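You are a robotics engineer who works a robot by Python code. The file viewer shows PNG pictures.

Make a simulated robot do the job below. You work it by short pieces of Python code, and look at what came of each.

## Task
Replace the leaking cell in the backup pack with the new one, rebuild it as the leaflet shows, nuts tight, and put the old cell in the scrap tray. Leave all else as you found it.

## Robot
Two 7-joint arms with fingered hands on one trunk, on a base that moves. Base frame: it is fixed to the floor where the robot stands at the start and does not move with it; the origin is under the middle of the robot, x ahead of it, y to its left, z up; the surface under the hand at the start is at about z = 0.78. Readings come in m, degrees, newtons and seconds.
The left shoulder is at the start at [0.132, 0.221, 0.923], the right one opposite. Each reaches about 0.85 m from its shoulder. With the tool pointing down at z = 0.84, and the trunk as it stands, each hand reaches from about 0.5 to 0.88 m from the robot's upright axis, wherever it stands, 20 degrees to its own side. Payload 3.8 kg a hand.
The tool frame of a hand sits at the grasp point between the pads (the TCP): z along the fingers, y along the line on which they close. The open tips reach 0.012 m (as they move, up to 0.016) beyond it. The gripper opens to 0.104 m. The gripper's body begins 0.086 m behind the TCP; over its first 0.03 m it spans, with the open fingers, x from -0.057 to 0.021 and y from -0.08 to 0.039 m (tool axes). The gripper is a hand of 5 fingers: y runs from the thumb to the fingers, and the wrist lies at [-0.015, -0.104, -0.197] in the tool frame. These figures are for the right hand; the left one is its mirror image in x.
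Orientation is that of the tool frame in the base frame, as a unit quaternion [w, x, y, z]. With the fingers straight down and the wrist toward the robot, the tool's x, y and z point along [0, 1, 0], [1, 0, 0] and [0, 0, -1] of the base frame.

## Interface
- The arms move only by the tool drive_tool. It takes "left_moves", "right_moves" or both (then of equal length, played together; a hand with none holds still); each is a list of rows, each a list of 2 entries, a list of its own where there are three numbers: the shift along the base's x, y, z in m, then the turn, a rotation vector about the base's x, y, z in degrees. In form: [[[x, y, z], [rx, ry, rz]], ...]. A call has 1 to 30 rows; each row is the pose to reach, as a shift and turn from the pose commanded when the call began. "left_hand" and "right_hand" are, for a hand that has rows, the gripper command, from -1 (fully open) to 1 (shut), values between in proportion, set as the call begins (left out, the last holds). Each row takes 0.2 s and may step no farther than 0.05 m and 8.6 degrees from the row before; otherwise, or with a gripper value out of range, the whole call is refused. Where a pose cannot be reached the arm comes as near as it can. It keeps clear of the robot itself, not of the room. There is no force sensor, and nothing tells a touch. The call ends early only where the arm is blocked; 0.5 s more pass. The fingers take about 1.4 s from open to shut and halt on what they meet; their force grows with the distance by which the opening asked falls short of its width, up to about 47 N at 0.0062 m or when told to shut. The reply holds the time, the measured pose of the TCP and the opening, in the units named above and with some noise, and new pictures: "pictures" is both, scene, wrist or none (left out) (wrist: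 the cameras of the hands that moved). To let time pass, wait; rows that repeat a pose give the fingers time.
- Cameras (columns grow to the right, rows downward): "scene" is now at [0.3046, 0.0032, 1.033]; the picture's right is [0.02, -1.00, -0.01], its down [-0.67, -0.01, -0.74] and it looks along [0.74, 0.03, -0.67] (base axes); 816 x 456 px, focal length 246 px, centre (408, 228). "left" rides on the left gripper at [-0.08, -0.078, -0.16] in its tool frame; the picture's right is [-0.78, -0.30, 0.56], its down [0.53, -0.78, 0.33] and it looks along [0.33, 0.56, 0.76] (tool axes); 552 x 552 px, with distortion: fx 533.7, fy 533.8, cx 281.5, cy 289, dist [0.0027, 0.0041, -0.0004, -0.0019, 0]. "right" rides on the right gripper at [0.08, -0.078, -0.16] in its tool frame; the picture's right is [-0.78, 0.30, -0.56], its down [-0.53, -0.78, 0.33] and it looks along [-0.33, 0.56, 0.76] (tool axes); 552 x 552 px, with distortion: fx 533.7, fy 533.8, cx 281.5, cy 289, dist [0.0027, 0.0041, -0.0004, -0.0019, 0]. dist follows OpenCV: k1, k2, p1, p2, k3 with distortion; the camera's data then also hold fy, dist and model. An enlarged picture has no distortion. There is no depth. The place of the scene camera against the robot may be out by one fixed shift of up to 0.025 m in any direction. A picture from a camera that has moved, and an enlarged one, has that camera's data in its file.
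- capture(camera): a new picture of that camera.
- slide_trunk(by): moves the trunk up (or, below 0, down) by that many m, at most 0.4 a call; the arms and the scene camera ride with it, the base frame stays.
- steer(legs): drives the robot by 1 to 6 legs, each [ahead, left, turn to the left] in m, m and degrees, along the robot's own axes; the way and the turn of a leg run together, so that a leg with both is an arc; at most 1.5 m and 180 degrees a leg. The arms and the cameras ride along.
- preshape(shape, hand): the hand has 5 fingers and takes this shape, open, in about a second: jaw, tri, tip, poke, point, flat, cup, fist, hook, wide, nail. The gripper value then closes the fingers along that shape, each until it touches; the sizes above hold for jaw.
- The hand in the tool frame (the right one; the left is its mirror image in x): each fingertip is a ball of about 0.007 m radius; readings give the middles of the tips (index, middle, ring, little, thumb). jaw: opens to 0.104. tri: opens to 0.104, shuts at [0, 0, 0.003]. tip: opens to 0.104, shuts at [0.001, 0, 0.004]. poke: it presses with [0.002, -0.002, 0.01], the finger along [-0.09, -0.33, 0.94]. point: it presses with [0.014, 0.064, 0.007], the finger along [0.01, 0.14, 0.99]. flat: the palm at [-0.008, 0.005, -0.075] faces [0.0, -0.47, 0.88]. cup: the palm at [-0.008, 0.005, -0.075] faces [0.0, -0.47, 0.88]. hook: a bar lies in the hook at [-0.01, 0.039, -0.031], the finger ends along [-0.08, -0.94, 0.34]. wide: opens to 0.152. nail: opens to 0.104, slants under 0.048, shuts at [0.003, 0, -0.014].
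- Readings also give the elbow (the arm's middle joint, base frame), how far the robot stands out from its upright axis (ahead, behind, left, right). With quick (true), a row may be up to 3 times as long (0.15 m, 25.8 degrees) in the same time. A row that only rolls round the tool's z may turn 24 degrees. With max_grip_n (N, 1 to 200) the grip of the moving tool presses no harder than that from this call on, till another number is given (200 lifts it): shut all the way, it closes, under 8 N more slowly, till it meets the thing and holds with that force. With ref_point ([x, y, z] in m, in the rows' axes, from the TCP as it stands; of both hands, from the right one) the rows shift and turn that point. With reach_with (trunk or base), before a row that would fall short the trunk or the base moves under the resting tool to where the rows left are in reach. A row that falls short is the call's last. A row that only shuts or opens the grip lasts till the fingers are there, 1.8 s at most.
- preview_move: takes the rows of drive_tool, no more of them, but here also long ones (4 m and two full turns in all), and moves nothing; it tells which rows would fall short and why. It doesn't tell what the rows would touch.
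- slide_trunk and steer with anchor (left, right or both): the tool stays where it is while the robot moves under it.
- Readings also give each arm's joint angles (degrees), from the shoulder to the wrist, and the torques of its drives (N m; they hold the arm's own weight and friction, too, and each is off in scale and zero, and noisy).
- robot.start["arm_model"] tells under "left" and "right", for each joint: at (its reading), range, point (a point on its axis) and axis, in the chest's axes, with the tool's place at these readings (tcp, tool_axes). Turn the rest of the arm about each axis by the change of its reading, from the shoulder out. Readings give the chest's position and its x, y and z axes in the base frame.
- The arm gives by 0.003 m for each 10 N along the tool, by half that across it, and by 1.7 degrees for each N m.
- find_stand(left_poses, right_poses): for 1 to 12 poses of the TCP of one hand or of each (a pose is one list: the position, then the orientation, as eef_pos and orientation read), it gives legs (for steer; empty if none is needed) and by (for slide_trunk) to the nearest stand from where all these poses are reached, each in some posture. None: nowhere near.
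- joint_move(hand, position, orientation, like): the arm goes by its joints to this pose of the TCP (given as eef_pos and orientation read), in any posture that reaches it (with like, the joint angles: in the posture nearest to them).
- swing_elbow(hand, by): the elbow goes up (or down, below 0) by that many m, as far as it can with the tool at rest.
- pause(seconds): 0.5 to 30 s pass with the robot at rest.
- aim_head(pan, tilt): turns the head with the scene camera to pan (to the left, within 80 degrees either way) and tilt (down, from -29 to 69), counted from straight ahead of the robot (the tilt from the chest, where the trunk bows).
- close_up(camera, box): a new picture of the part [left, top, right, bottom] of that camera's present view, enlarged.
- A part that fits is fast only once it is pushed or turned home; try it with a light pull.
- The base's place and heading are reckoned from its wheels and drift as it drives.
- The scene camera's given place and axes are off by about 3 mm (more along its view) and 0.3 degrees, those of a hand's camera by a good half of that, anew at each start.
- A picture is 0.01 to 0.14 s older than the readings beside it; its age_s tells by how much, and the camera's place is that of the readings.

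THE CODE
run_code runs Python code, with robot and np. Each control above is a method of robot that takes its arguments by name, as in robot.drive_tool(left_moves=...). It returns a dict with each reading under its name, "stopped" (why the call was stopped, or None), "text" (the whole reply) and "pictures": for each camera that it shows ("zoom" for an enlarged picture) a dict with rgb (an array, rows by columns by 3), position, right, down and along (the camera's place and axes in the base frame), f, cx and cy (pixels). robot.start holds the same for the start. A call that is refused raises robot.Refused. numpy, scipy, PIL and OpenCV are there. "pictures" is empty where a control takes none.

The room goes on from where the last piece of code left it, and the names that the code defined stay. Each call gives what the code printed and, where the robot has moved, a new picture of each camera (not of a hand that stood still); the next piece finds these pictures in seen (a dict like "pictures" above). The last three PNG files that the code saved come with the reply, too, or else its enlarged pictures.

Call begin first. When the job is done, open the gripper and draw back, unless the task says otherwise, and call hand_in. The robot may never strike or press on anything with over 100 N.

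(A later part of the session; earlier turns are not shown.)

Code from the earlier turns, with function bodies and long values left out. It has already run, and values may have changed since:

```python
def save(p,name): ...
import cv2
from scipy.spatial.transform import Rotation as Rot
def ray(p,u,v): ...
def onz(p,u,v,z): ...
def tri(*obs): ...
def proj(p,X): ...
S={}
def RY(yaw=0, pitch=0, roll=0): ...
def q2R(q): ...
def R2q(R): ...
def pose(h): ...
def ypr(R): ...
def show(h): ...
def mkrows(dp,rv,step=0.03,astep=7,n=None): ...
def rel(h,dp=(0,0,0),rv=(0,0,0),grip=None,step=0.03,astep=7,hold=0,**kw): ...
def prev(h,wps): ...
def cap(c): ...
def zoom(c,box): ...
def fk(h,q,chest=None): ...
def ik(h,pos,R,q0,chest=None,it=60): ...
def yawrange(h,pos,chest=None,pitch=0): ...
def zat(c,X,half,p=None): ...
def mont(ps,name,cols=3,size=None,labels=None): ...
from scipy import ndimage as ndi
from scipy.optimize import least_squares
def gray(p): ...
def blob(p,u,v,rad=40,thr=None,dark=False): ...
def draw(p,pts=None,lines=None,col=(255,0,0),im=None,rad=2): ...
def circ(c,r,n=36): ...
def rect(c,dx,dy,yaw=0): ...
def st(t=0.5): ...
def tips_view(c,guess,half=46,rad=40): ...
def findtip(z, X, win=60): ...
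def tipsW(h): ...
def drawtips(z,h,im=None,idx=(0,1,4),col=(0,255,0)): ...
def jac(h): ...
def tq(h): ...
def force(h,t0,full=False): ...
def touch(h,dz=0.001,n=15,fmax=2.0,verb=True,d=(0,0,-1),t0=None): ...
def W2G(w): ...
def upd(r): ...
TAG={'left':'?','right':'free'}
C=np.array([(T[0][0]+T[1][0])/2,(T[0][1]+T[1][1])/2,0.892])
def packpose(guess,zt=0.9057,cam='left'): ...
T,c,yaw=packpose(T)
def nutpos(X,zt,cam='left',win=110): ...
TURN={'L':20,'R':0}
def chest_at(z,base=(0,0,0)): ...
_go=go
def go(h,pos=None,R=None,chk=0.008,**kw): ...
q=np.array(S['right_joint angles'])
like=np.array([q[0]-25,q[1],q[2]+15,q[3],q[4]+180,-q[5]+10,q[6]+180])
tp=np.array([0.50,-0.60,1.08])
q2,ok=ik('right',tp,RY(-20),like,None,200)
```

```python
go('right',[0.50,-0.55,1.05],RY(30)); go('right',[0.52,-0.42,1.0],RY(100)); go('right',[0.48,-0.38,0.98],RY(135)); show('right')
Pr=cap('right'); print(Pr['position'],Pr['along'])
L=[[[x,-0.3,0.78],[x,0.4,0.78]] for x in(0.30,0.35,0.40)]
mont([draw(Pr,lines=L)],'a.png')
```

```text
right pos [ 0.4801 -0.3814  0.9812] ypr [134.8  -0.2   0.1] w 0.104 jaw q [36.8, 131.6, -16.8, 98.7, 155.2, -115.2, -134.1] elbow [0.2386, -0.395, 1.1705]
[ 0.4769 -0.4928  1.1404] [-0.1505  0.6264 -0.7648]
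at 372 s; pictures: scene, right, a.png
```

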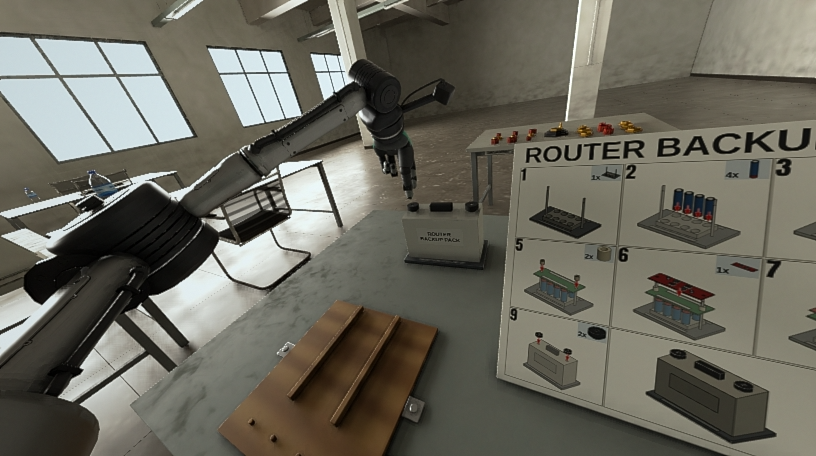

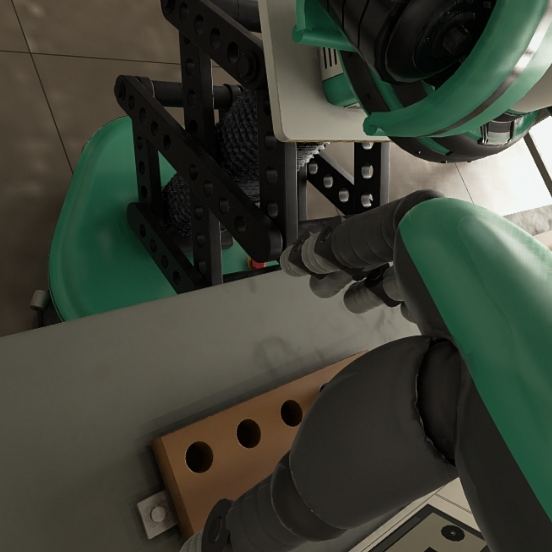

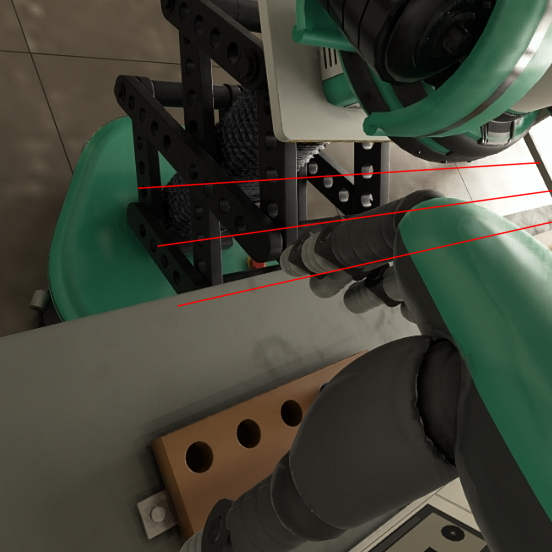

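```python
go('right',[0.50,-0.42,1.0],RY(90)); go('right',[0.50,-0.55,1.05],RY(20)); show('right')
rel('left',grip=-1,hold=2)
go('left',[0.82,0.32,1.0],RY(0.6)); T,c,yaw=packpose(T); C[:2]=c[:2]
CAML=np.array([-0.08,-0.078,-0.16])
def view_pose(X,R,dist,uv=(400,300),h='left'):
    # TCP place at which X shows at pixel uv of that hand's camera, at this distance
    s=1 if h=='left' else -1
    rt=np.array([-0.78,-0.30*s,0.56*s]); dn=np.array([0.53*s,-0.78,0.33]); al=np.array([0.33*s,0.56,0.76])
    d=rt*(uv[0]-281.5)/533.7+dn*(uv[1]-289)/533.7+al; d/=np.linalg.norm(d)
    return np.array(X)-R.apply(CAML*[s,1,1]+d*dist)
CAL=[]
plan=[(0,0,0,0.30,(400,280)),(-30,0,0,0.30,(400,300)),(-60,0,0,0.30,(380,300)),(-60,15,0,0.36,(380,260)),(-30,15,15,0.30,(400,300)),(0,20,0,0.28,(400,280)),(0,0,-18,0.32,(400,300)),
      (30,0,0,0.30,(400,330)),(55,0,0,0.30,(380,350)),(70,10,0,0.32,(380,350)),(30,-12,0,0.34,(400,330)),(0,0,0,0.42,(300,120)),(0,0,18,0.30,(400,280)),(-20,0,0,0.25,(400,340))]
for yw,pt,rl,dist,uv in plan:
    R=RY(yw,pt,rl); pos=view_pose(c,R,dist,uv)
    if pos[2]<0.945 or 'fall short' in prev('left',[(pos,R)]): print('skip',yw,pt,rl,pos); continue
    go('left',pos,R); st(); p=cap('left')
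    for j in(0,1):
        u,v=proj(p,T[j])[0]
        if not(15<u<537 and 15<v<537): continue
        z=zat('left',T[j],46,p); b=findtip(z,T[j],win=50)
        if b is not None: CAL.append((j,z,b[0],b[1],(yw,pt,rl)))
print(len(CAL))
ims=[]
for j,z,u,v,_ in CAL:
    im=np.asarray(z['rgb']).copy(); cv2.circle(im,(int(u),int(v)),4,(255,0,0),-1); ims.append(np.pad(im,((100,100),(100,100),(0,0)))[int(v):int(v)+200,int(u):int(u)+200])
mont(ims,'a.png',cols=7)
```

```text
right pos [ 0.4988 -0.5501  1.0486] ypr [19.8  0.1  0.4] w 0.104 jaw q [66.1, 125.6, -32.5, 76.6, 139.6, -88.3, -47.0] elbow [0.1682, -0.417, 1.1114]
tips [array([0.8555, 0.3688, 0.9057]), array([0.8716, 0.2397, 0.9057])] len 0.1302 c [0.8636 0.3043 0.9057] yaw 7.1
28
at 469 s; pictures: scene, right, left, a.png
```

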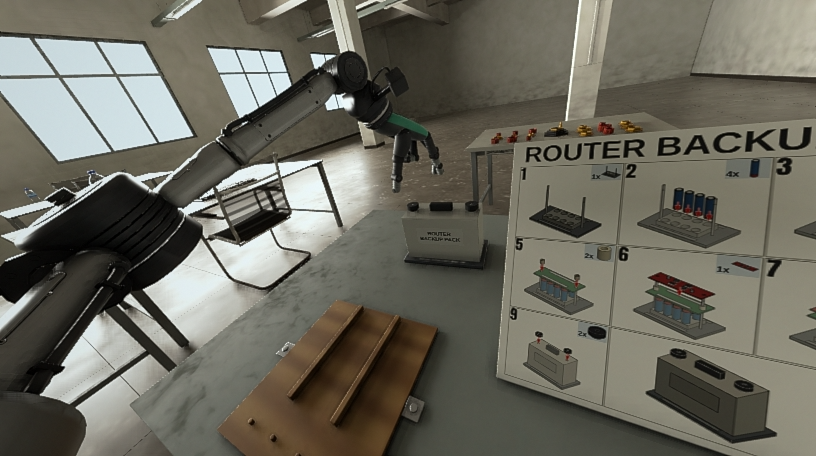

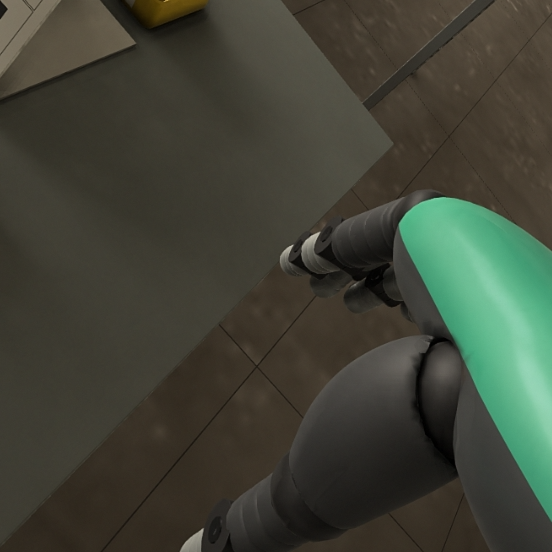

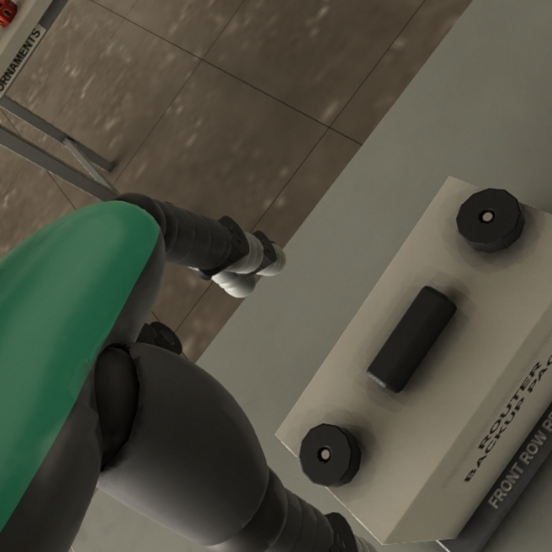

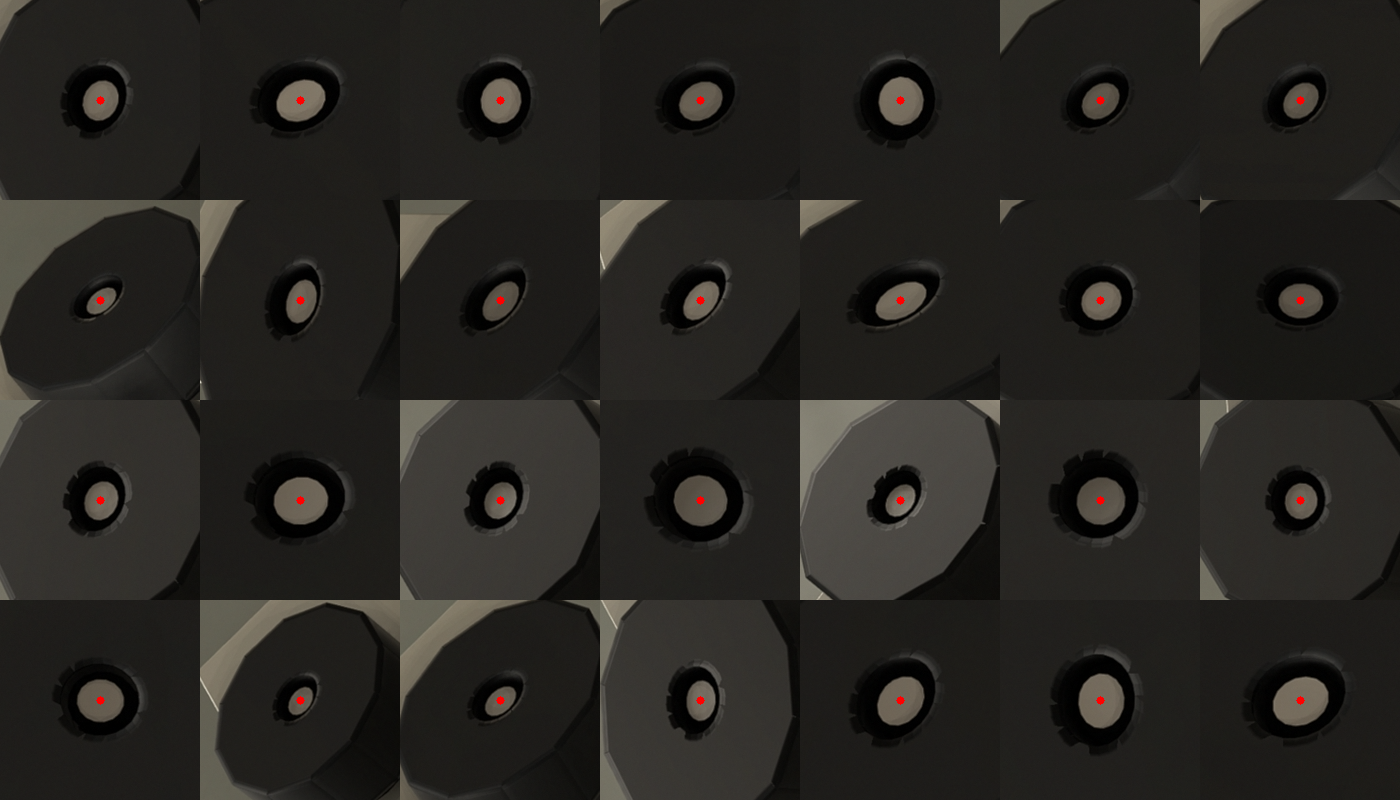

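```python
def camM(p):
    M=np.stack([p['right'],p['down'],p['along']],1).astype(float); U,_,Vt=np.linalg.svd(M); return U@Vt
def corr(p,x):
    M=camM(p); q=dict(p); q['position']=np.array(p['position'])+M@x[:3]; M2=M@Rot.from_rotvec(x[3:6]).as_matrix()
    q['right'],q['down'],q['along']=M2.T; return q
def resid(x,prior=True):
    out=[]
    for j,z,u,v,_ in CAL:
        q=corr(z,x); X=x[6+3*j:9+3*j]; d=(X-q['position'])@q['along']
        out+=list((proj(q,X)[0]-[u,v])*d/z['f']*1000)
    if prior: out+=list(x[:3]/0.002*0.3)+list(x[3:6]/0.004*0.3)
    return np.array(out)
x0=np.r_[np.zeros(6),T[0],T[1]]
s0=least_squares(lambda y:resid(np.r_[np.zeros(6),y],False),x0[6:],x_scale=1e-3); print('no corr rms mm',np.sqrt((s0.fun**2).mean()),s0.x)
s=least_squares(resid,x0,x_scale=1e-3); print(s.x[:3]*1000,np.degrees(s.x[3:6]),s.x[6:],'rms',np.sqrt((s.fun[:-6]**2).mean()))
print(np.sqrt(np.diag(np.linalg.inv(s.jac.T@s.jac)))*0.3*1000)
for k,o in enumerate(CAL): print(o[0],o[4],s.fun[2*k:2*k+2].round(2))
```

```text
no corr rms mm 0.567453249883654 [0.8549 0.3673 0.9072 0.8705 0.2388 0.9076]
[-1.6976 -0.4367 -2.1126] [-0.0625  0.2866 -0.1219] [0.8548 0.3673 0.907  0.8706 0.238  0.9078] rms 0.5229964193320628
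[0.6064 0.5596 0.6883 1.5636 1.6562 1.6772 0.1441 0.1508 0.349  0.16   0.2225 0.3749]
0 (0, 0, 0) [-0.67 -0.38]
1 (0, 0, 0) [-0.57 -0.45]
0 (-30, 0, 0) [-0.07  0.18]
1 (-30, 0, 0) [ 0.07 -0.15]
0 (-60, 0, 0) [-0.52 -0.52]
1 (-60, 0, 0) [-0.62 -0.47]
0 (-60, 15, 0) [ 0.81 -0.18]
1 (-60, 15, 0) [ 0.39 -0.23]
0 (-30, 15, 15) [-0.71  1.09]
1 (-30, 15, 15) [-0.84  1.07]
0 (0, 20, 0) [-0.48 -0.05]
1 (0, 20, 0) [-0.66  0.03]
0 (0, 0, -18) [0.97 0.34]
1 (0, 0, -18) [0.45 0.77]
0 (30, 0, 0) [-0.59  0.38]
1 (30, 0, 0) [-0.49  0.57]
0 (55, 0, 0) [-0.36 -0.64]
1 (55, 0, 0) [-0.37 -0.57]
0 (70, 10, 0) [0.58 0.39]
1 (70, 10, 0) [0.63 0.26]
0 (30, -12, 0) [ 0.12 -0.29]
1 (30, -12, 0) [0.42 0.09]
0 (0, 0, 0) [-0.32  0.12]
1 (0, 0, 0) [ 0.06 -0.02]
0 (0, 0, 18) [ 0.75 -0.58]
1 (0, 0, 18) [ 0.89 -0.5 ]
0 (-20, 0, 0) [ 0.61 -0.23]
1 (-20, 0, 0) [ 0.5  -0.03]
at 469 s; pictures: none, as the robot has not moved
```

```python
XC={'left':s.x[:6].copy(),'right':np.zeros(6),'scene':np.zeros(6)}
T=[s.x[6:9].copy(),s.x[9:12].copy()]; ZT=0.9073
for t in T: t[2]=ZT
def cap(c): return corr(robot.capture(camera=c)['pictures'][c],XC[c])
def zoom(c,box): return corr(robot.close_up(camera=c,box=[int(round(b)) for b in box])['pictures']['zoom'],XC[c])
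go('left',[0.80,0.36,1.04],RY(0))
z=zat('scene',(T[0]+T[1])/2,68); im=draw(z,T)
obs=[]
for X in T:
    b=findtip(z,X,win=45); print(b,proj(z,X)); obs.append(b); cv2.circle(im,(int(b[0]),int(b[1])),10,(0,255,0),1)
mont([im],'a.png')
def rs(x): return np.r_[np.concatenate([(proj(corr(z,x),X)[0]-b[:2])/0.7 for X,b in zip(T,obs)]),x[:3]/0.012,x[3:]/0.004]
ss=least_squares(rs,np.zeros(6),x_scale=1e-3); print(ss.x[:3]*1000,np.degrees(ss.x[3:]),ss.fun[:4],camM(z)@ss.x[:3])
```

```text
(np.float64(265.5126582278481), np.float64(207.24683544303798), 158) [[240.1485 227.3266]]
(np.float64(575.4561403508771), np.float64(208.24561403508773), 57) [[596.6038 225.9704]]
[-12.2052  12.0832 -77.5412] [-0.1895 -0.0505 -0.3904] [-0.8058  1.0583  0.7163 -0.9483] [-0.069  -0.0284  0.0272]
at 475 s; pictures: scene, left, a.png
```

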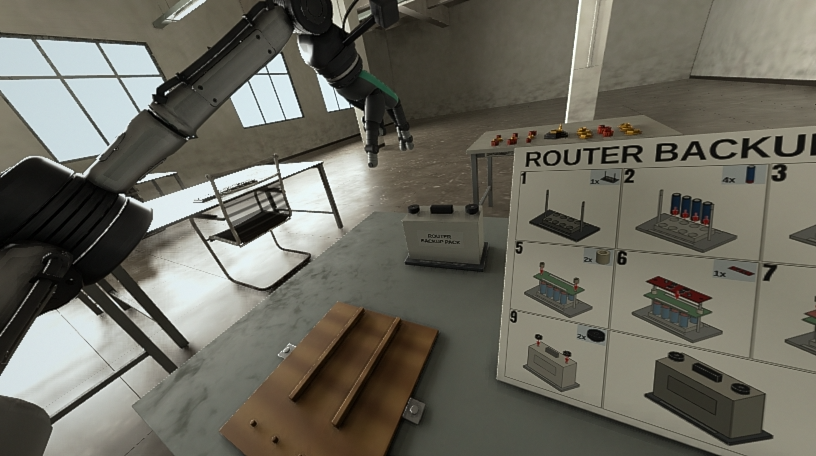

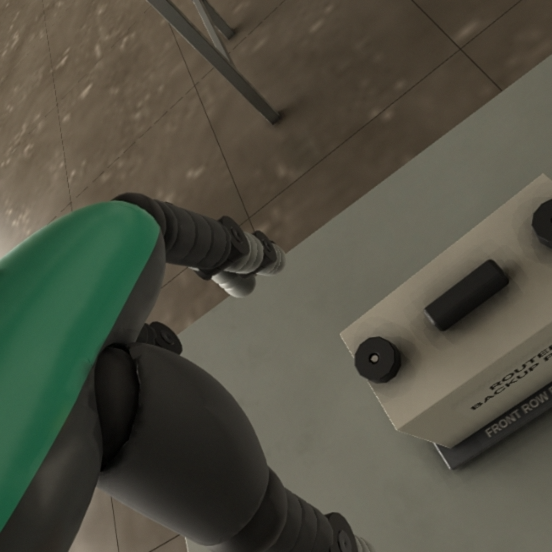

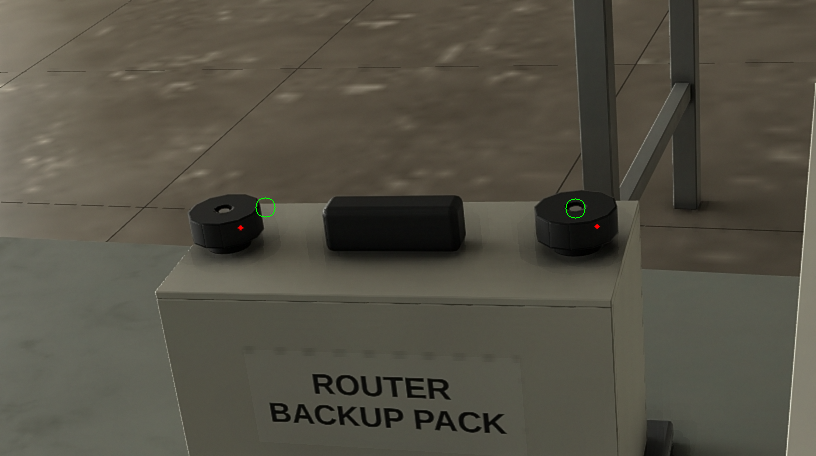

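```python
obs=[(225.5,211.2),(575.5,208.8)]
ss=least_squares(rs,np.zeros(6),x_scale=1e-3); print(ss.x[:3]*1000,np.degrees(ss.x[3:]),ss.fun[:4],camM(z)@ss.x[:3])
XC['scene']=ss.x.copy()
def PK():
    c=(T[0]+T[1])/2; yaw=np.degrees(np.arctan2(T[1][0]-T[0][0],T[0][1]-T[1][1])); return c,yaw
def pk(x,y,z):
    c,yaw=PK(); v=Rot.from_euler('z',yaw,degrees=True).apply([x,y,0]); return np.array([c[0]+v[0],c[1]+v[1],z])
c,yaw=PK()
L=[rect(pk(0,0,0.893),0.077,0.161,yaw),rect(pk(0,0,0.790),0.077,0.161,yaw),rect(pk(0,0,0.781),0.11,0.17,yaw),rect(pk(0,0,0.909),0.014,0.05,yaw),circ([*T[0][:2],0.908],0.0145),circ([*T[1][:2],0.908],0.0145),circ([*T[1][:2],0.896],0.0145)]
z2=zat('scene',pk(0,0,0.85),90); z1=zat('left',pk(0,0.02,0.87),140)
mont([draw(z2,lines=L),draw(z1,lines=L)],'a.png')
```

```text
[ 5.2013  6.2213 -7.05  ] [-0.041   0.0192 -0.0463] [-0.0476  0.1272  0.052  -0.1051] [-0.0058 -0.0085 -0.0031]
at 478 s; pictures: a.png
```

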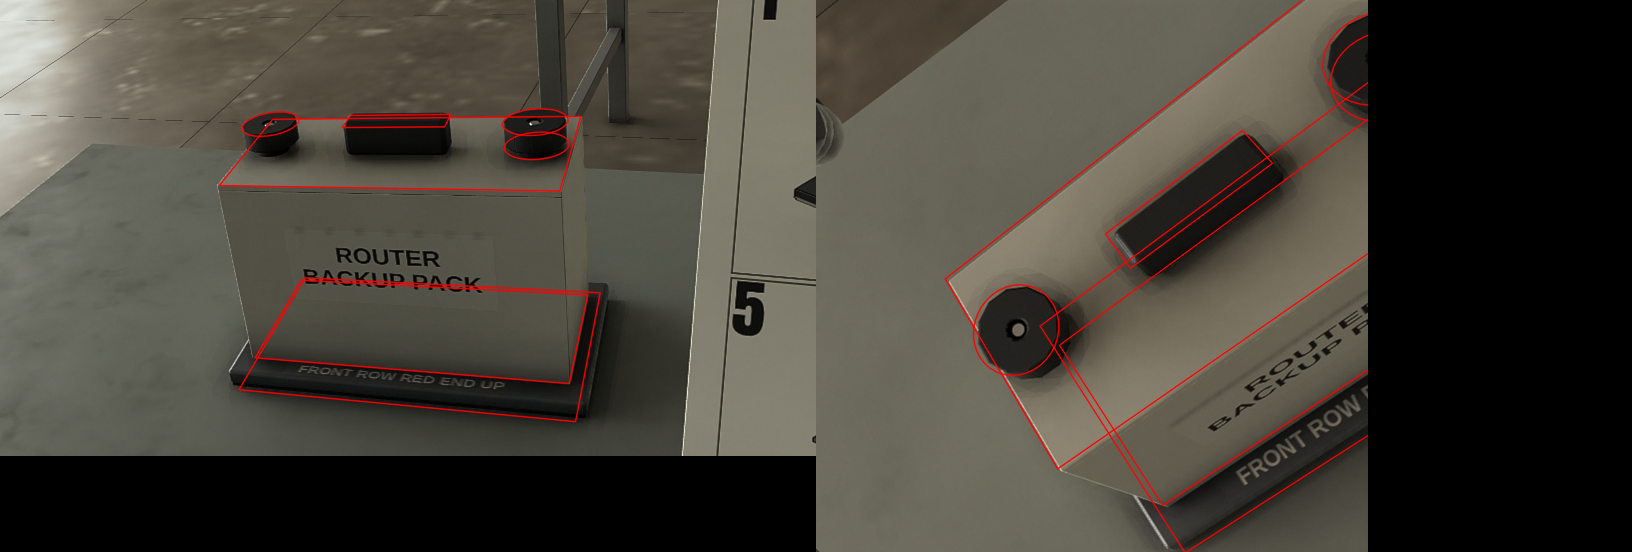

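```python
def fingers(h='left'): return np.array(S[h+'_fingertips'])[[0,1,4]].round(4).tolist()
def squeezing(h='left'): return S[h+'_fingertips'][2][2]
def grip(w,h='left',F=None,hold=2):
    kw={} if F is None else dict(max_grip_n=F)
    return rel(h,grip=W2G(w),hold=hold,**kw)
grip(0.042)
N=T[0].copy()
print(prev('left',[([N[0],N[1],0.907],RY(-60)),([N[0],N[1],0.907],RY(0)),([N[0],N[1],0.907],RY(80))]).split('\n')[0])
go('left',[N[0],N[1],0.93],RY(-60)); TAG['left']='free'
go('left',[N[0],N[1],0.9068],RY(-60),step=0.006,fix=2); show('left'); t0=tq('left'); TAG['left']='?'
ims=[zat('left',N+[0,0,-0.004],100)]; im2=[zat('scene',pk(0,0,0.90),68)]
grip(0.030,hold=1); grip(0.021,F=12); st(); print(S['left_width'],fingers(),squeezing(),force('left',t0).round(1))
for i in range(2):
    r=rel('left',[0,0,0.0004],rv=[0,0,70],astep=6); st()
    print(S['left_width'],S['left_eef_pos'],ypr(pose('left')[1]).round(1),fingers())
    ims.append(zat('left',N+[0,0,-0.004],100))
grip(0.042); st(); im2.append(zat('scene',pk(0,0,0.90),68)); TURN['L']+=140
mont(ims,'a.png'); mont(im2,'b.png',cols=2)
```

```text
every row is in reach
left pos [0.8543 0.3673 0.9071] ypr [-59.7   0.2  -0.3] w 0.0414 tri q [116.6, 42.6, -77.0, 44.8, 111.9, -84.7, -55.0] elbow [0.4988, 0.4482, 1.0208]
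0.0219 [[-0.0078, 0.0174, 0.0021], [0.0089, 0.017, 0.0035], [0.0001, -0.0172, 0.0031]] -0.0659 [-1.4  0.4 -3.6]
0.0225 [0.8553, 0.3676, 0.905] [10.1 -0.2 -0.1] [[-0.0086, 0.0171, 0.0031], [0.0081, 0.0189, 0.0043], [-0.0004, -0.019, 0.0023]]
0.0199 [0.8543, 0.3657, 0.906] [80.1  0.  -0.3] [[-0.0095, 0.0186, 0.004], [0.009, 0.018, 0.0045], [-0.0003, -0.0182, 0.0027]]
at 501 s; pictures: scene, left, a.png, b.png
```

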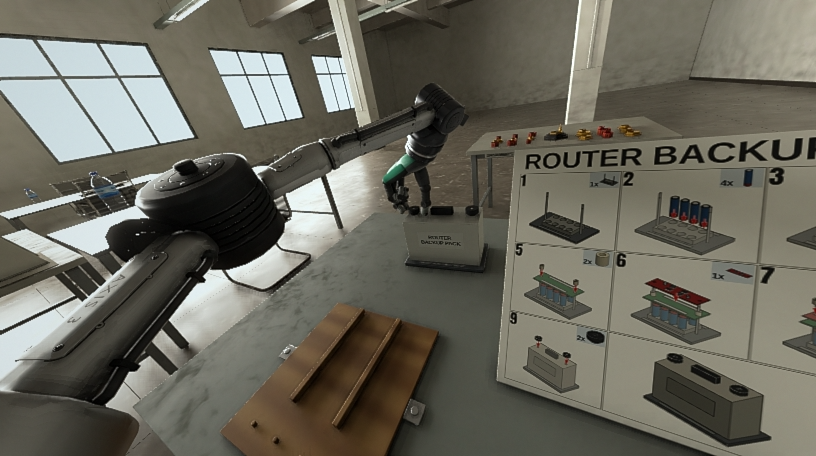

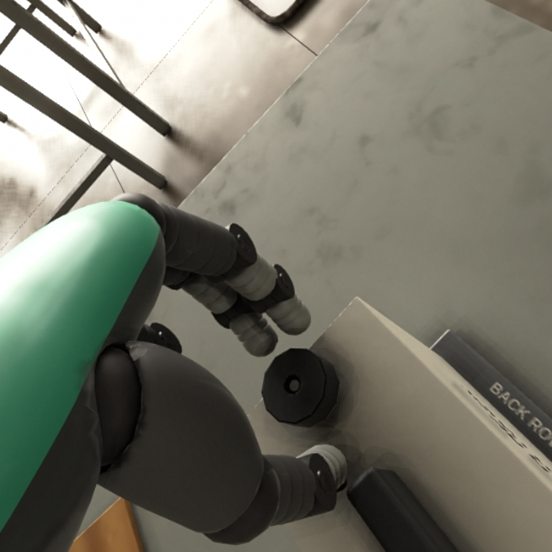

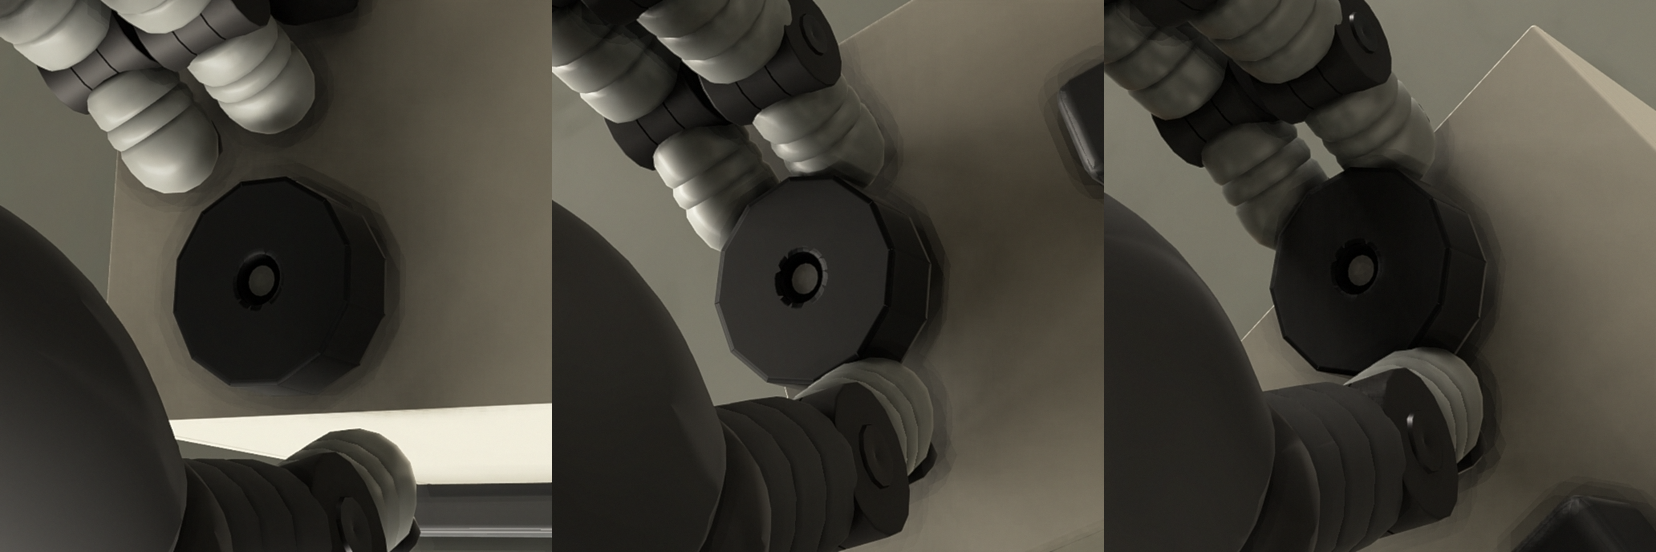

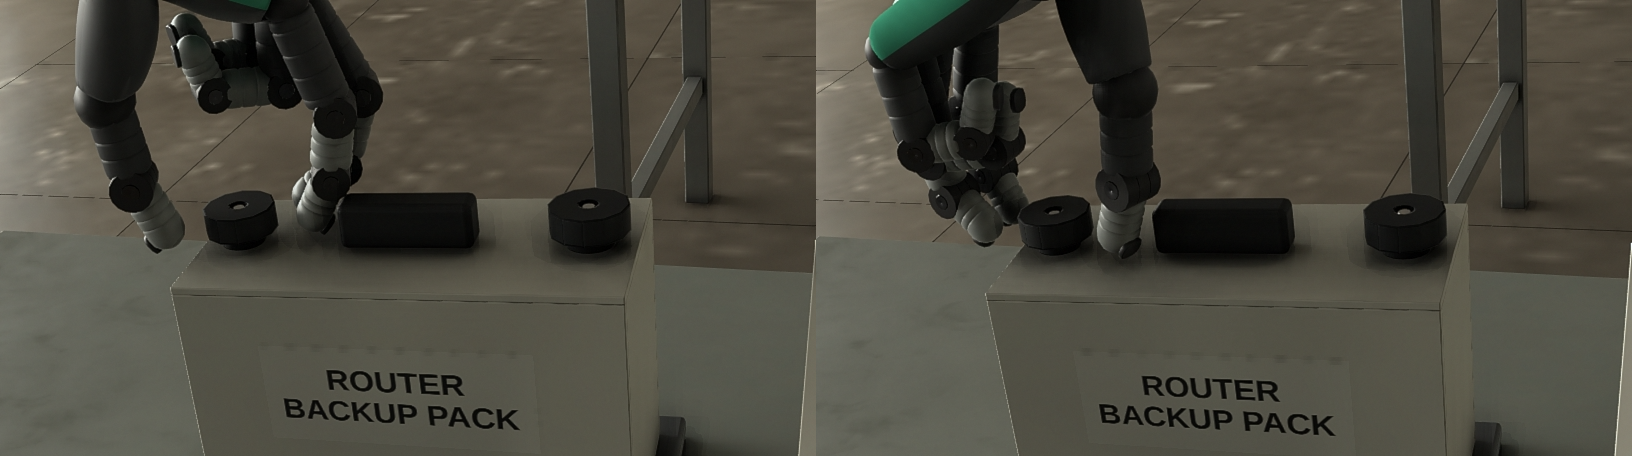

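```python
def logim(p,s=1.0):
    if '_lg' not in p:
        p['_lg']=np.stack([ndi.gaussian_filter(np.log(np.asarray(p['rgb'])[...,k].astype(float)+12),s) for k in range(3)],-1)
    return p['_lg']
def efit(pics,model,x0,sig,ws=(2.0,1.0,0.5),gmin=0.025,name=None,cols=3,verb=True,ret=False,fs=0.15):
    """model(x,xr,pic)->(A,Tn): sample points and tangents (N x 3); search ranges ws in mm"""
    x0=np.array(x0,float); x=x0.copy(); sig=np.array(sig,float)
    for w in ws:
        xr=x.copy(); D=[]
        for p in pics:
            A,Tn=model(x,xr,p); uv=proj(p,A); t=proj(p,A+Tn*1e-4)-uv; t/=np.linalg.norm(t,axis=1,keepdims=True)+1e-12; n=np.stack([-t[:,1],t[:,0]],1)
            mpp=float(np.mean((A-p['position'])@p['along']))/p['f']*1000; wp=max(2.0,w/mpp); ss=np.arange(-wp-1,wp+1.01,0.5)
            I=logim(p); H,Wd=I.shape[:2]; pr=0
            for o in(-1.5,0,1.5):
                q=uv[:,None]+n[:,None]*ss[None,:,None]+t[:,None]*o
                pr=pr+np.stack([ndi.map_coordinates(I[...,k],[q[...,1],q[...,0]],order=1,mode='nearest') for k in range(3)],-1)/3
            g=np.linalg.norm(pr[:,2:]-pr[:,:-2],axis=2)/np.sqrt(3); s2=ss[1:-1]
            k=(g*np.exp(-0.5*(s2/(1.2*wp))**2)).argmax(1); gm=g[np.arange(len(g)),k]
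            ok=(gm>gmin)&(k>0)&(k<len(s2)-1)&(uv[:,0]>3)&(uv[:,1]>3)&(uv[:,0]<Wd-4)&(uv[:,1]<H-4)
            if 'mask' in p: ok&=~p['mask'][np.clip(uv[:,1].astype(int),0,H-1),np.clip(uv[:,0].astype(int),0,Wd-1)]
            D.append((p,uv+n*s2[k][:,None],n,ok,mpp))
        def f(y):
            out=[(((proj(p,model(y,xr,p)[0])-m)*n).sum(1)*mpp)[ok] for p,m,n,ok,mpp in D]
            e=np.concatenate(out); sc=max(fs,w/4)
            return np.r_[np.sign(e)*np.sqrt(np.log1p((e/sc)**2)),(y-x0)/sig]
        s=least_squares(f,x,x_scale=np.minimum(sig,np.abs(sig))+1e-12,max_nfev=30); x=s.x
    inl=[int((np.abs((((proj(p,model(x,xr,p)[0])-m)*n).sum(1)*mpp))[ok]<max(0.25,mpp)).sum()) for p,m,n,ok,mpp in D]
    ims=[]
    for p,m,n,ok,mpp in D:
        im=(255*(np.asarray(p['rgb'])/255.)**0.7).astype(np.uint8).copy()
        for u,v in proj(p,model(x,xr,p)[0]): cv2.circle(im,(int(round(u*16)),int(round(v*16))),20,(255,0,0),-1,cv2.LINE_AA,4)
        ims.append(im)
    if name: mont(ims,name,cols=cols)
    if verb: print('fit',x,'inliers',inl,'of',[len(d[3]) for d in D])
    return (x,ims,inl) if ret else x
def seg(a,b,n,e=0.12):
    a=np.array(a,float);b=np.array(b,float); s=np.linspace(e,1-e,n)[:,None]; return a+(b-a)*s,np.tile((b-a)/np.linalg.norm(b-a),(n,1))
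def ring(r,z,n=36,a0=0,a1=360):
    a=np.radians(np.linspace(a0,a1,n,endpoint=False)); return np.stack([r*np.cos(a),r*np.sin(a),z+0*a],1),np.stack([-np.sin(a),np.cos(a),0*a],1)
def cat(L): return np.concatenate([l[0] for l in L]),np.concatenate([l[1] for l in L])
def rot6(x): return Rot.from_euler('x',x[4],degrees=True)*Rot.from_euler('y',x[5],degrees=True)*Rot.from_euler('z',x[3],degrees=True)
def place(x,AT): R=rot6(x); return R.apply(AT[0])+x[:3],R.apply(AT[1])
def camloc(xr,p): return rot6(xr).inv().apply(p['position']-xr[:3])
NUT=dict(R=0.0143,h=0.012)
def nutmodel(x,xr,p):
    # origin: centre of the top face; x[6], x[7] optional radius, height
    Rr=x[6] if len(x)>6 else NUT['R']; hh=x[7] if len(x)>7 else NUT['h']; c=camloc(xr,p); L=[]
    for k in range(12):
        a,b=np.radians([30*k,30*k+30]); va=np.array([np.cos(a),np.sin(a),0]); vb=np.array([np.cos(b),np.sin(b),0]); nm=(va+vb)/np.linalg.norm(va+vb)
        front=nm@(c-nm*0.014)>0
        L.append(seg(va*Rr-[0,0,0.0005],vb*Rr-[0,0,0.0005],5))
        if front: L.append(seg(va*Rr-[0,0,hh],vb*Rr-[0,0,hh],5))
    return place(x,cat(L))
def fitnut(pics,c,name=None,free=False,sig=(0.002,0.002,0.002),ws=(1.5,0.8,0.4),tilt=0.01,phis=(0,10,20)):
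    best=None
    for ph in phis:
        x0=list(c)+[ph,0,0]+([NUT['R'],NUT['h']] if free else []); sg=list(sig)+[20,tilt,tilt]+([0.001,0.002] if free else [])
        o=efit(pics,nutmodel,x0,sg,ws=ws,verb=False,ret=True)
        if best is None or sum(o[2])>sum(best[2]): best=o
    if name: mont(best[1],name)
    print('nut',best[0][:3],'phi %.1f'%(best[0][3]%30),'tilt',best[0][4:6].round(1),best[0][6:],best[2]); return best
for i,z in enumerate(ims): fitnut([z],[*N[:2],0.9085],sig=(0.002,0.002,0.0003))
rel('left',[0,0,0.03]); go('left',[0.82,0.34,1.0],RY(10)); TAG['left']='free'; grip(0.1); st()
zs=zat('scene',pk(0,0,0.90),68); o=[]
for j in(0,1):
    zl=zat('left',T[j],46); b=findtip(zl,T[j]); print('tip',onz(zl,b[0],b[1],ZT))
    o.append(fitnut([zl,zs],[*T[j][:2],0.9085],free=True))
mont([o[0][1][0],o[1][1][0]],'a.png'); mont([o[0][1][1],o[1][1][1]],'b.png')
```

```text
nut [0.8546 0.3686 0.908 ] phi 22.8 tilt [0. 0.] [] [49]
nut [0.8543 0.3686 0.9082] phi 28.1 tilt [-0.  0.] [] [63]
nut [0.8543 0.3677 0.9082] phi 4.3 tilt [-0. -0.] [] [55]
tip [0.8539 0.3678 0.9073]
nut [0.8538 0.3675 0.9098] phi 3.5 tilt [-0. -0.] [0.0136 0.0118] [74, 62]
Traceback (most recent call last):
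  File "code47", line 67, in <module>
    zl=zat('left',T[j],46); b=findtip(zl,T[j]); print('tip',onz(zl,b[0],b[1],ZT))
                              ~~~~~~~^^^^^^^^^
  File "code17", line 11, in findtip
    u,v=proj(z,X)[0]; g=gray(z); s=z['f']/np.linalg.norm(np.array(X)-z['position'])*0.0012
        ~~~~^^^^^
  File "code5", line 23, in proj
    X=np.atleast_2d(np.array(X,float))-np.array(p['position'])
                                                ~^^^^^^^^^^^^
TypeError: 'NoneType' object is not subscriptable
at 507 s; pictures: scene, left, 736_zoom.png, 738_zoom.png
```

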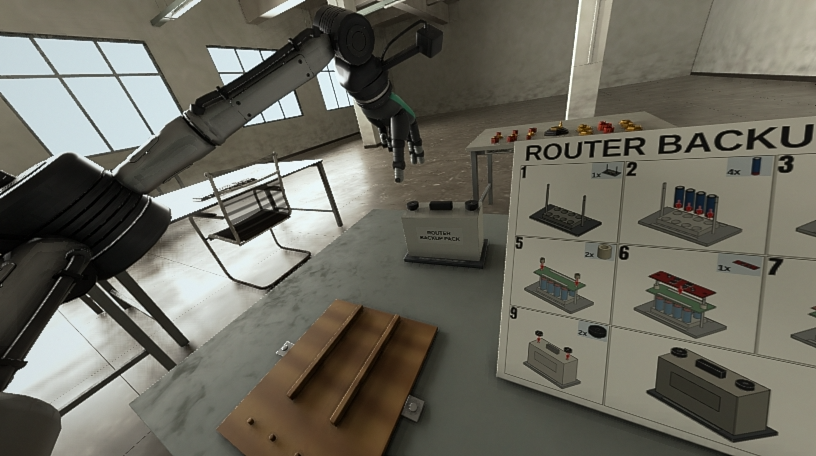

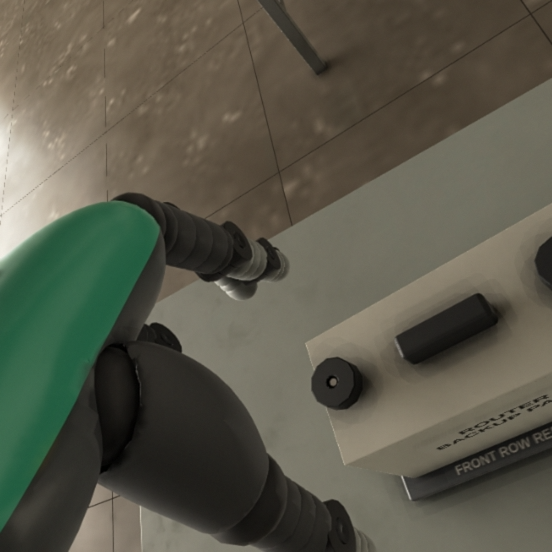

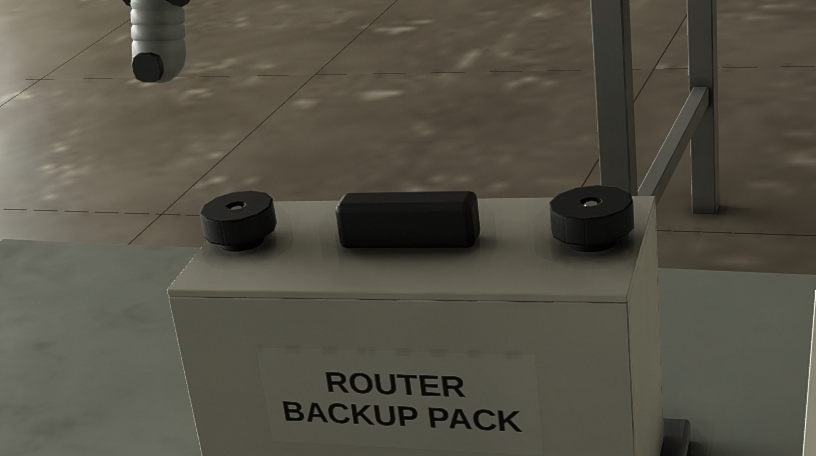

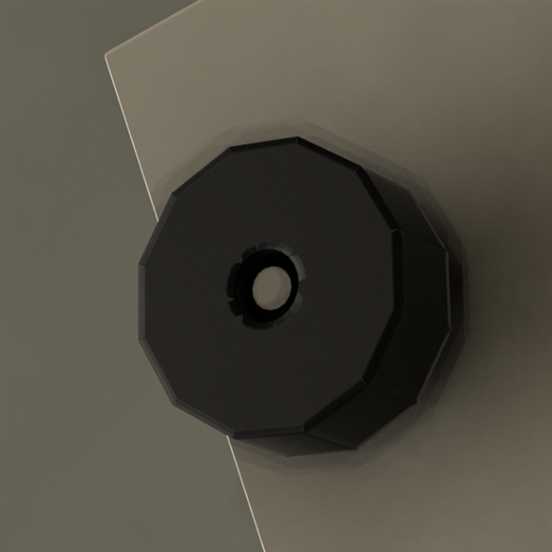

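```python
NUT=dict(R=0.0136,h=0.0118)
def nut_on_rod(j,zl,zt=ZT,rise=0.001,name=None):
    b=findtip(zl,T[j]); tp=onz(zl,b[0],b[1],zt)
    o=fitnut([zl],[tp[0],tp[1],zt+rise],sig=(0.0001,0.0001,0.003),name=name); return tp,o
go('left',[0.82,0.32,1.0],RY(0.6)); zs=zat('scene',pk(0,0,0.90),68); oo=[]
for j in(0,1):
    zl=zat('left',T[j],46); tp,o=nut_on_rod(j,zl); oo.append(o[1][0]); print(j,tp,'top above tip',(o[0][2]-ZT)*1000); T[j]=tp
    o2=fitnut([zs],[*tp[:2],o[0][2]],sig=(0.001,0.001,0.002)); oo.append(o2[1][0][100:330,100+350*j:350+350*j])
mont(oo,'a.png',cols=4)
```

```text
nut [0.854  0.3673 0.9095] phi 2.7 tilt [-0.  0.] [] [74]
0 [0.854  0.3672 0.9073] top above tip 2.2229712162270543
nut [0.8544 0.3676 0.9097] phi 2.5 tilt [-0. -0.] [] [65]
nut [0.8704 0.2386 0.9095] phi 6.4 tilt [-0. -0.] [] [72]
1 [0.8705 0.2386 0.9073] top above tip 2.174931160467075
nut [0.8709 0.2384 0.9088] phi 12.9 tilt [-0. -0.] [] [60]
at 508 s; pictures: scene, left
```

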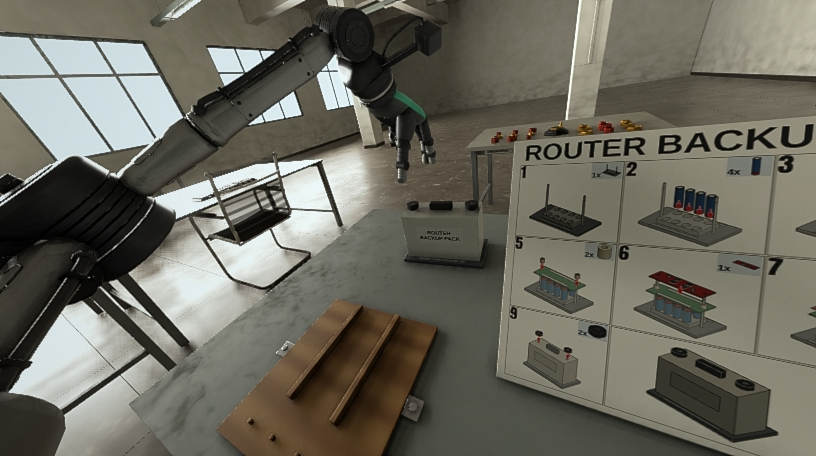

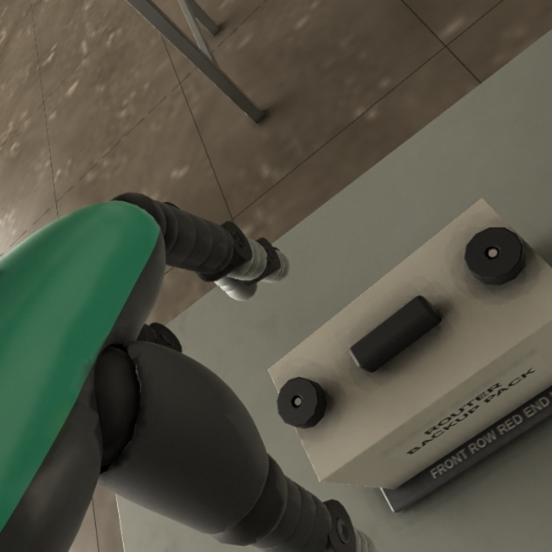

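```python
NZ={0:0.9097,1:0.9088}; NP={0:T[0][:2].copy(),1:T[1][:2].copy()}; TURN={0:160,1:0}
def seenut(j,name=None):
    c=[*NP[j],NZ[j]]; zl=zat('left',np.array(c)-[0,0,0.004],70); zs=zat('scene',np.array(c)+[0,0,0.0],68)
    o=fitnut([zl,zs],c,sig=(0.002,0.002,0.002),ws=(2.5,1.2,0.6,0.4),name=name)
    if o[2][0]<35: raise RuntimeError('nut not seen well')
    NP[j]=o[0][:2].copy()
    if o[2][1]>=30: NZ[j]=o[0][2]
    return o
def crop(im,p,X,w=150,h=110):
    u,v=proj(p,X)[0].astype(int); return np.pad(im,((h,h),(w,w),(0,0)))[v:v+2*h,u:u+2*w]
def stroke(j,y0,y1,F=15,dz=0.0,dzg=-0.002):
    go('left',[*NP[j],NZ[j]+dzg+0.002],RY(y0),astep=8)
    o=seenut(j)
    go('left',[*NP[j],NZ[j]+dzg],RY(y0),fix=2,tol=0.0007,atol=0.6)
    grip(0.030,hold=1); grip(0.021,F=F); w0=S['left_width']
    rel('left',[0,0,dz],rv=[0,0,y1-y0],astep=7); st()
    print('  stroke',j,'w',w0,S['left_width'],'tcp',S['left_eef_pos'],'yaw',ypr(pose('left')[1])[0].round(1))
    TURN[j]+=y1-y0
    return o
grip(0.042); go('left',[*NP[0],0.935],RY(-65)); TAG['left']='?'
print(prev('left',[([*NP[0],0.907],RY(-70)),([*NP[0],0.907],RY(0)),([*NP[0],0.907],RY(90))]).split('\n')[0])
ims=[]
for i in range(3):
    o=stroke(0,-65,85,dz=0.0006); grip(0.042); ims+=[cv2.resize(o[1][0],(330,330)),o[1][1][60:390,240:570]]
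go('left',None,RY(-65),astep=8); o=seenut(0); ims+=[cv2.resize(o[1][0],(330,330)),o[1][1][60:390,240:570]]
mont(ims,'a.png',cols=4); print(TURN)
```

```text
every row is in reach
nut [0.8563 0.3683 0.9089] phi 4.7 tilt [-0. -0.] [] [60, 63]
  stroke 0 w 0.0216 0.0207 tcp [0.857, 0.3675, 0.9088] yaw 84.7
nut [0.8547 0.3681 0.9097] phi 14.5 tilt [-0. -0.] [] [64, 59]
  stroke 0 w 0.0216 0.0221 tcp [0.8552, 0.3686, 0.9111] yaw 84.7
nut [0.8573 0.3692 0.9093] phi 20.7 tilt [-0. -0.] [] [50, 62]
  stroke 0 w 0.0224 0.0214 tcp [0.8557, 0.3673, 0.9081] yaw 85.3
nut [0.8567 0.3688 0.9098] phi 27.0 tilt [-0. -0.] [] [40, 66]
{0: 610, 1: 0}
at 566 s; pictures: scene, left, a.png
```

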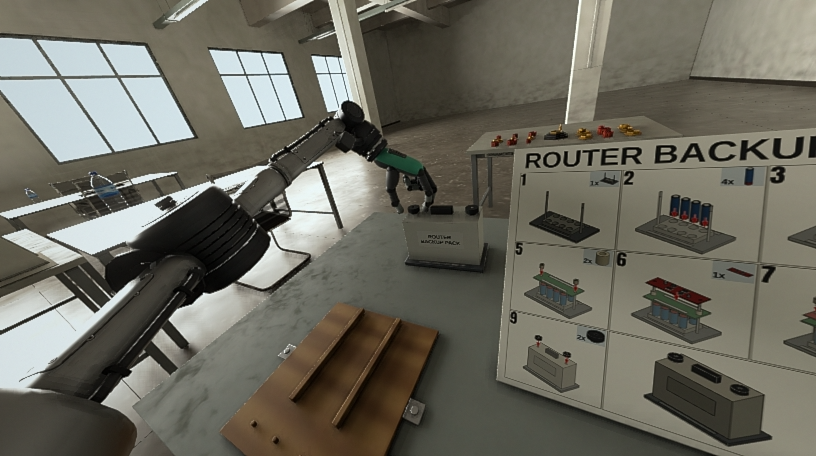

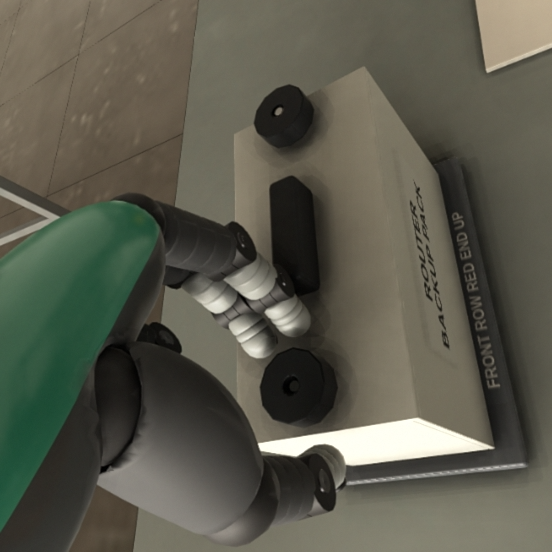

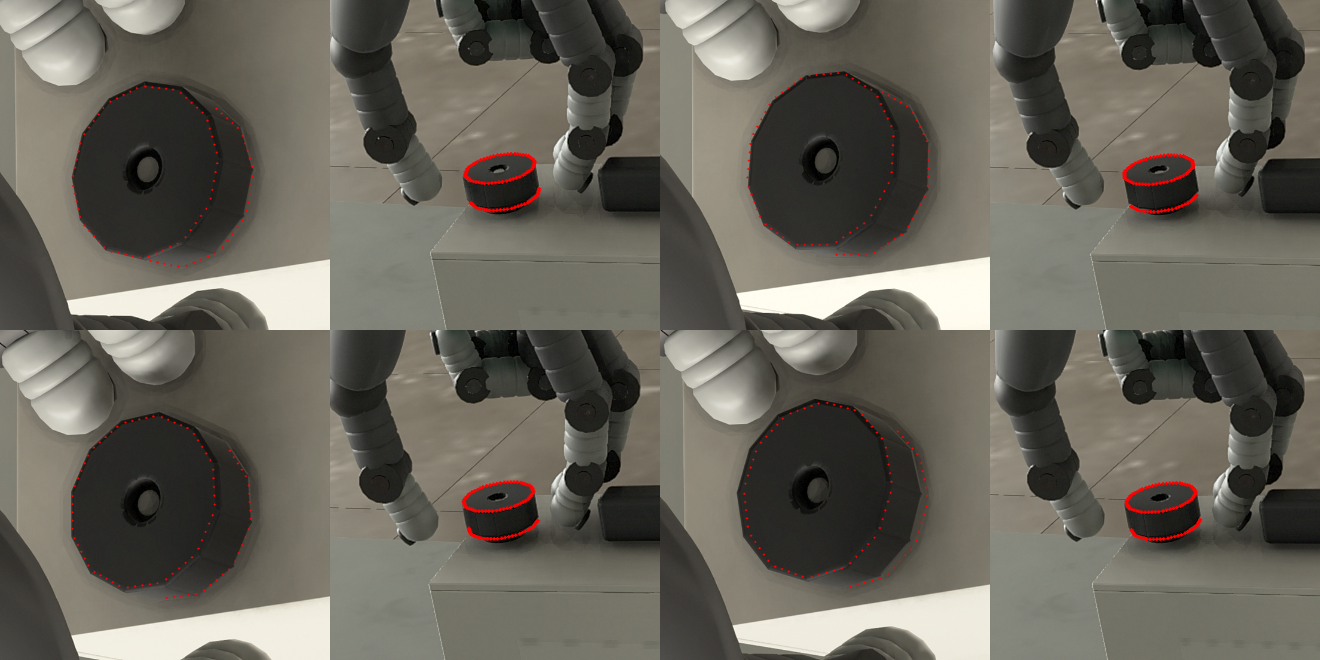

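```python
go('left',[*NP[0],0.909],RY(-30),astep=8); o=seenut(0)
go('left',[*NP[0],0.907],RY(-30),fix=2,tol=0.0007,atol=0.6); t0=tq('left')
grip(0.030,hold=1); grip(0.022,F=10); st(); print(S['left_width'],fingers(),force('left',t0).round(1))
ims=[]
for i in range(4):
    rel('left',[0,0,0.0015],hold=1); F=force('left',t0); print(S['left_eef_pos'],S['left_width'],F.round(1))
    ims.append(zat('scene',[*NP[0],0.90],68)['rgb'][60:390,240:570])
    if F[2]<-4: break
mont(ims,'a.png',cols=4)
```

```text
nut [0.8568 0.369  0.9098] phi 29.5 tilt [-0. -0.] [] [69, 66]
0.0212 [[-0.01, 0.0185, 0.0041], [0.0085, 0.0174, 0.0032], [0.0003, -0.0189, 0.0031]] [-0.4 -0.4 -0.6]
[0.8568, 0.3704, 0.9086] 0.0211 [-1.6 -0.  -2. ]
[0.8563, 0.3704, 0.9099] 0.0238 [-0.6 -0.9 -2.2]
[0.8558, 0.371, 0.9111] 0.0214 [-1.3 -0.7 -2.7]
[0.8569, 0.3708, 0.9142] 0.0209 [-2.1  0.1 -1. ]
at 577 s; pictures: scene, left, a.png
```

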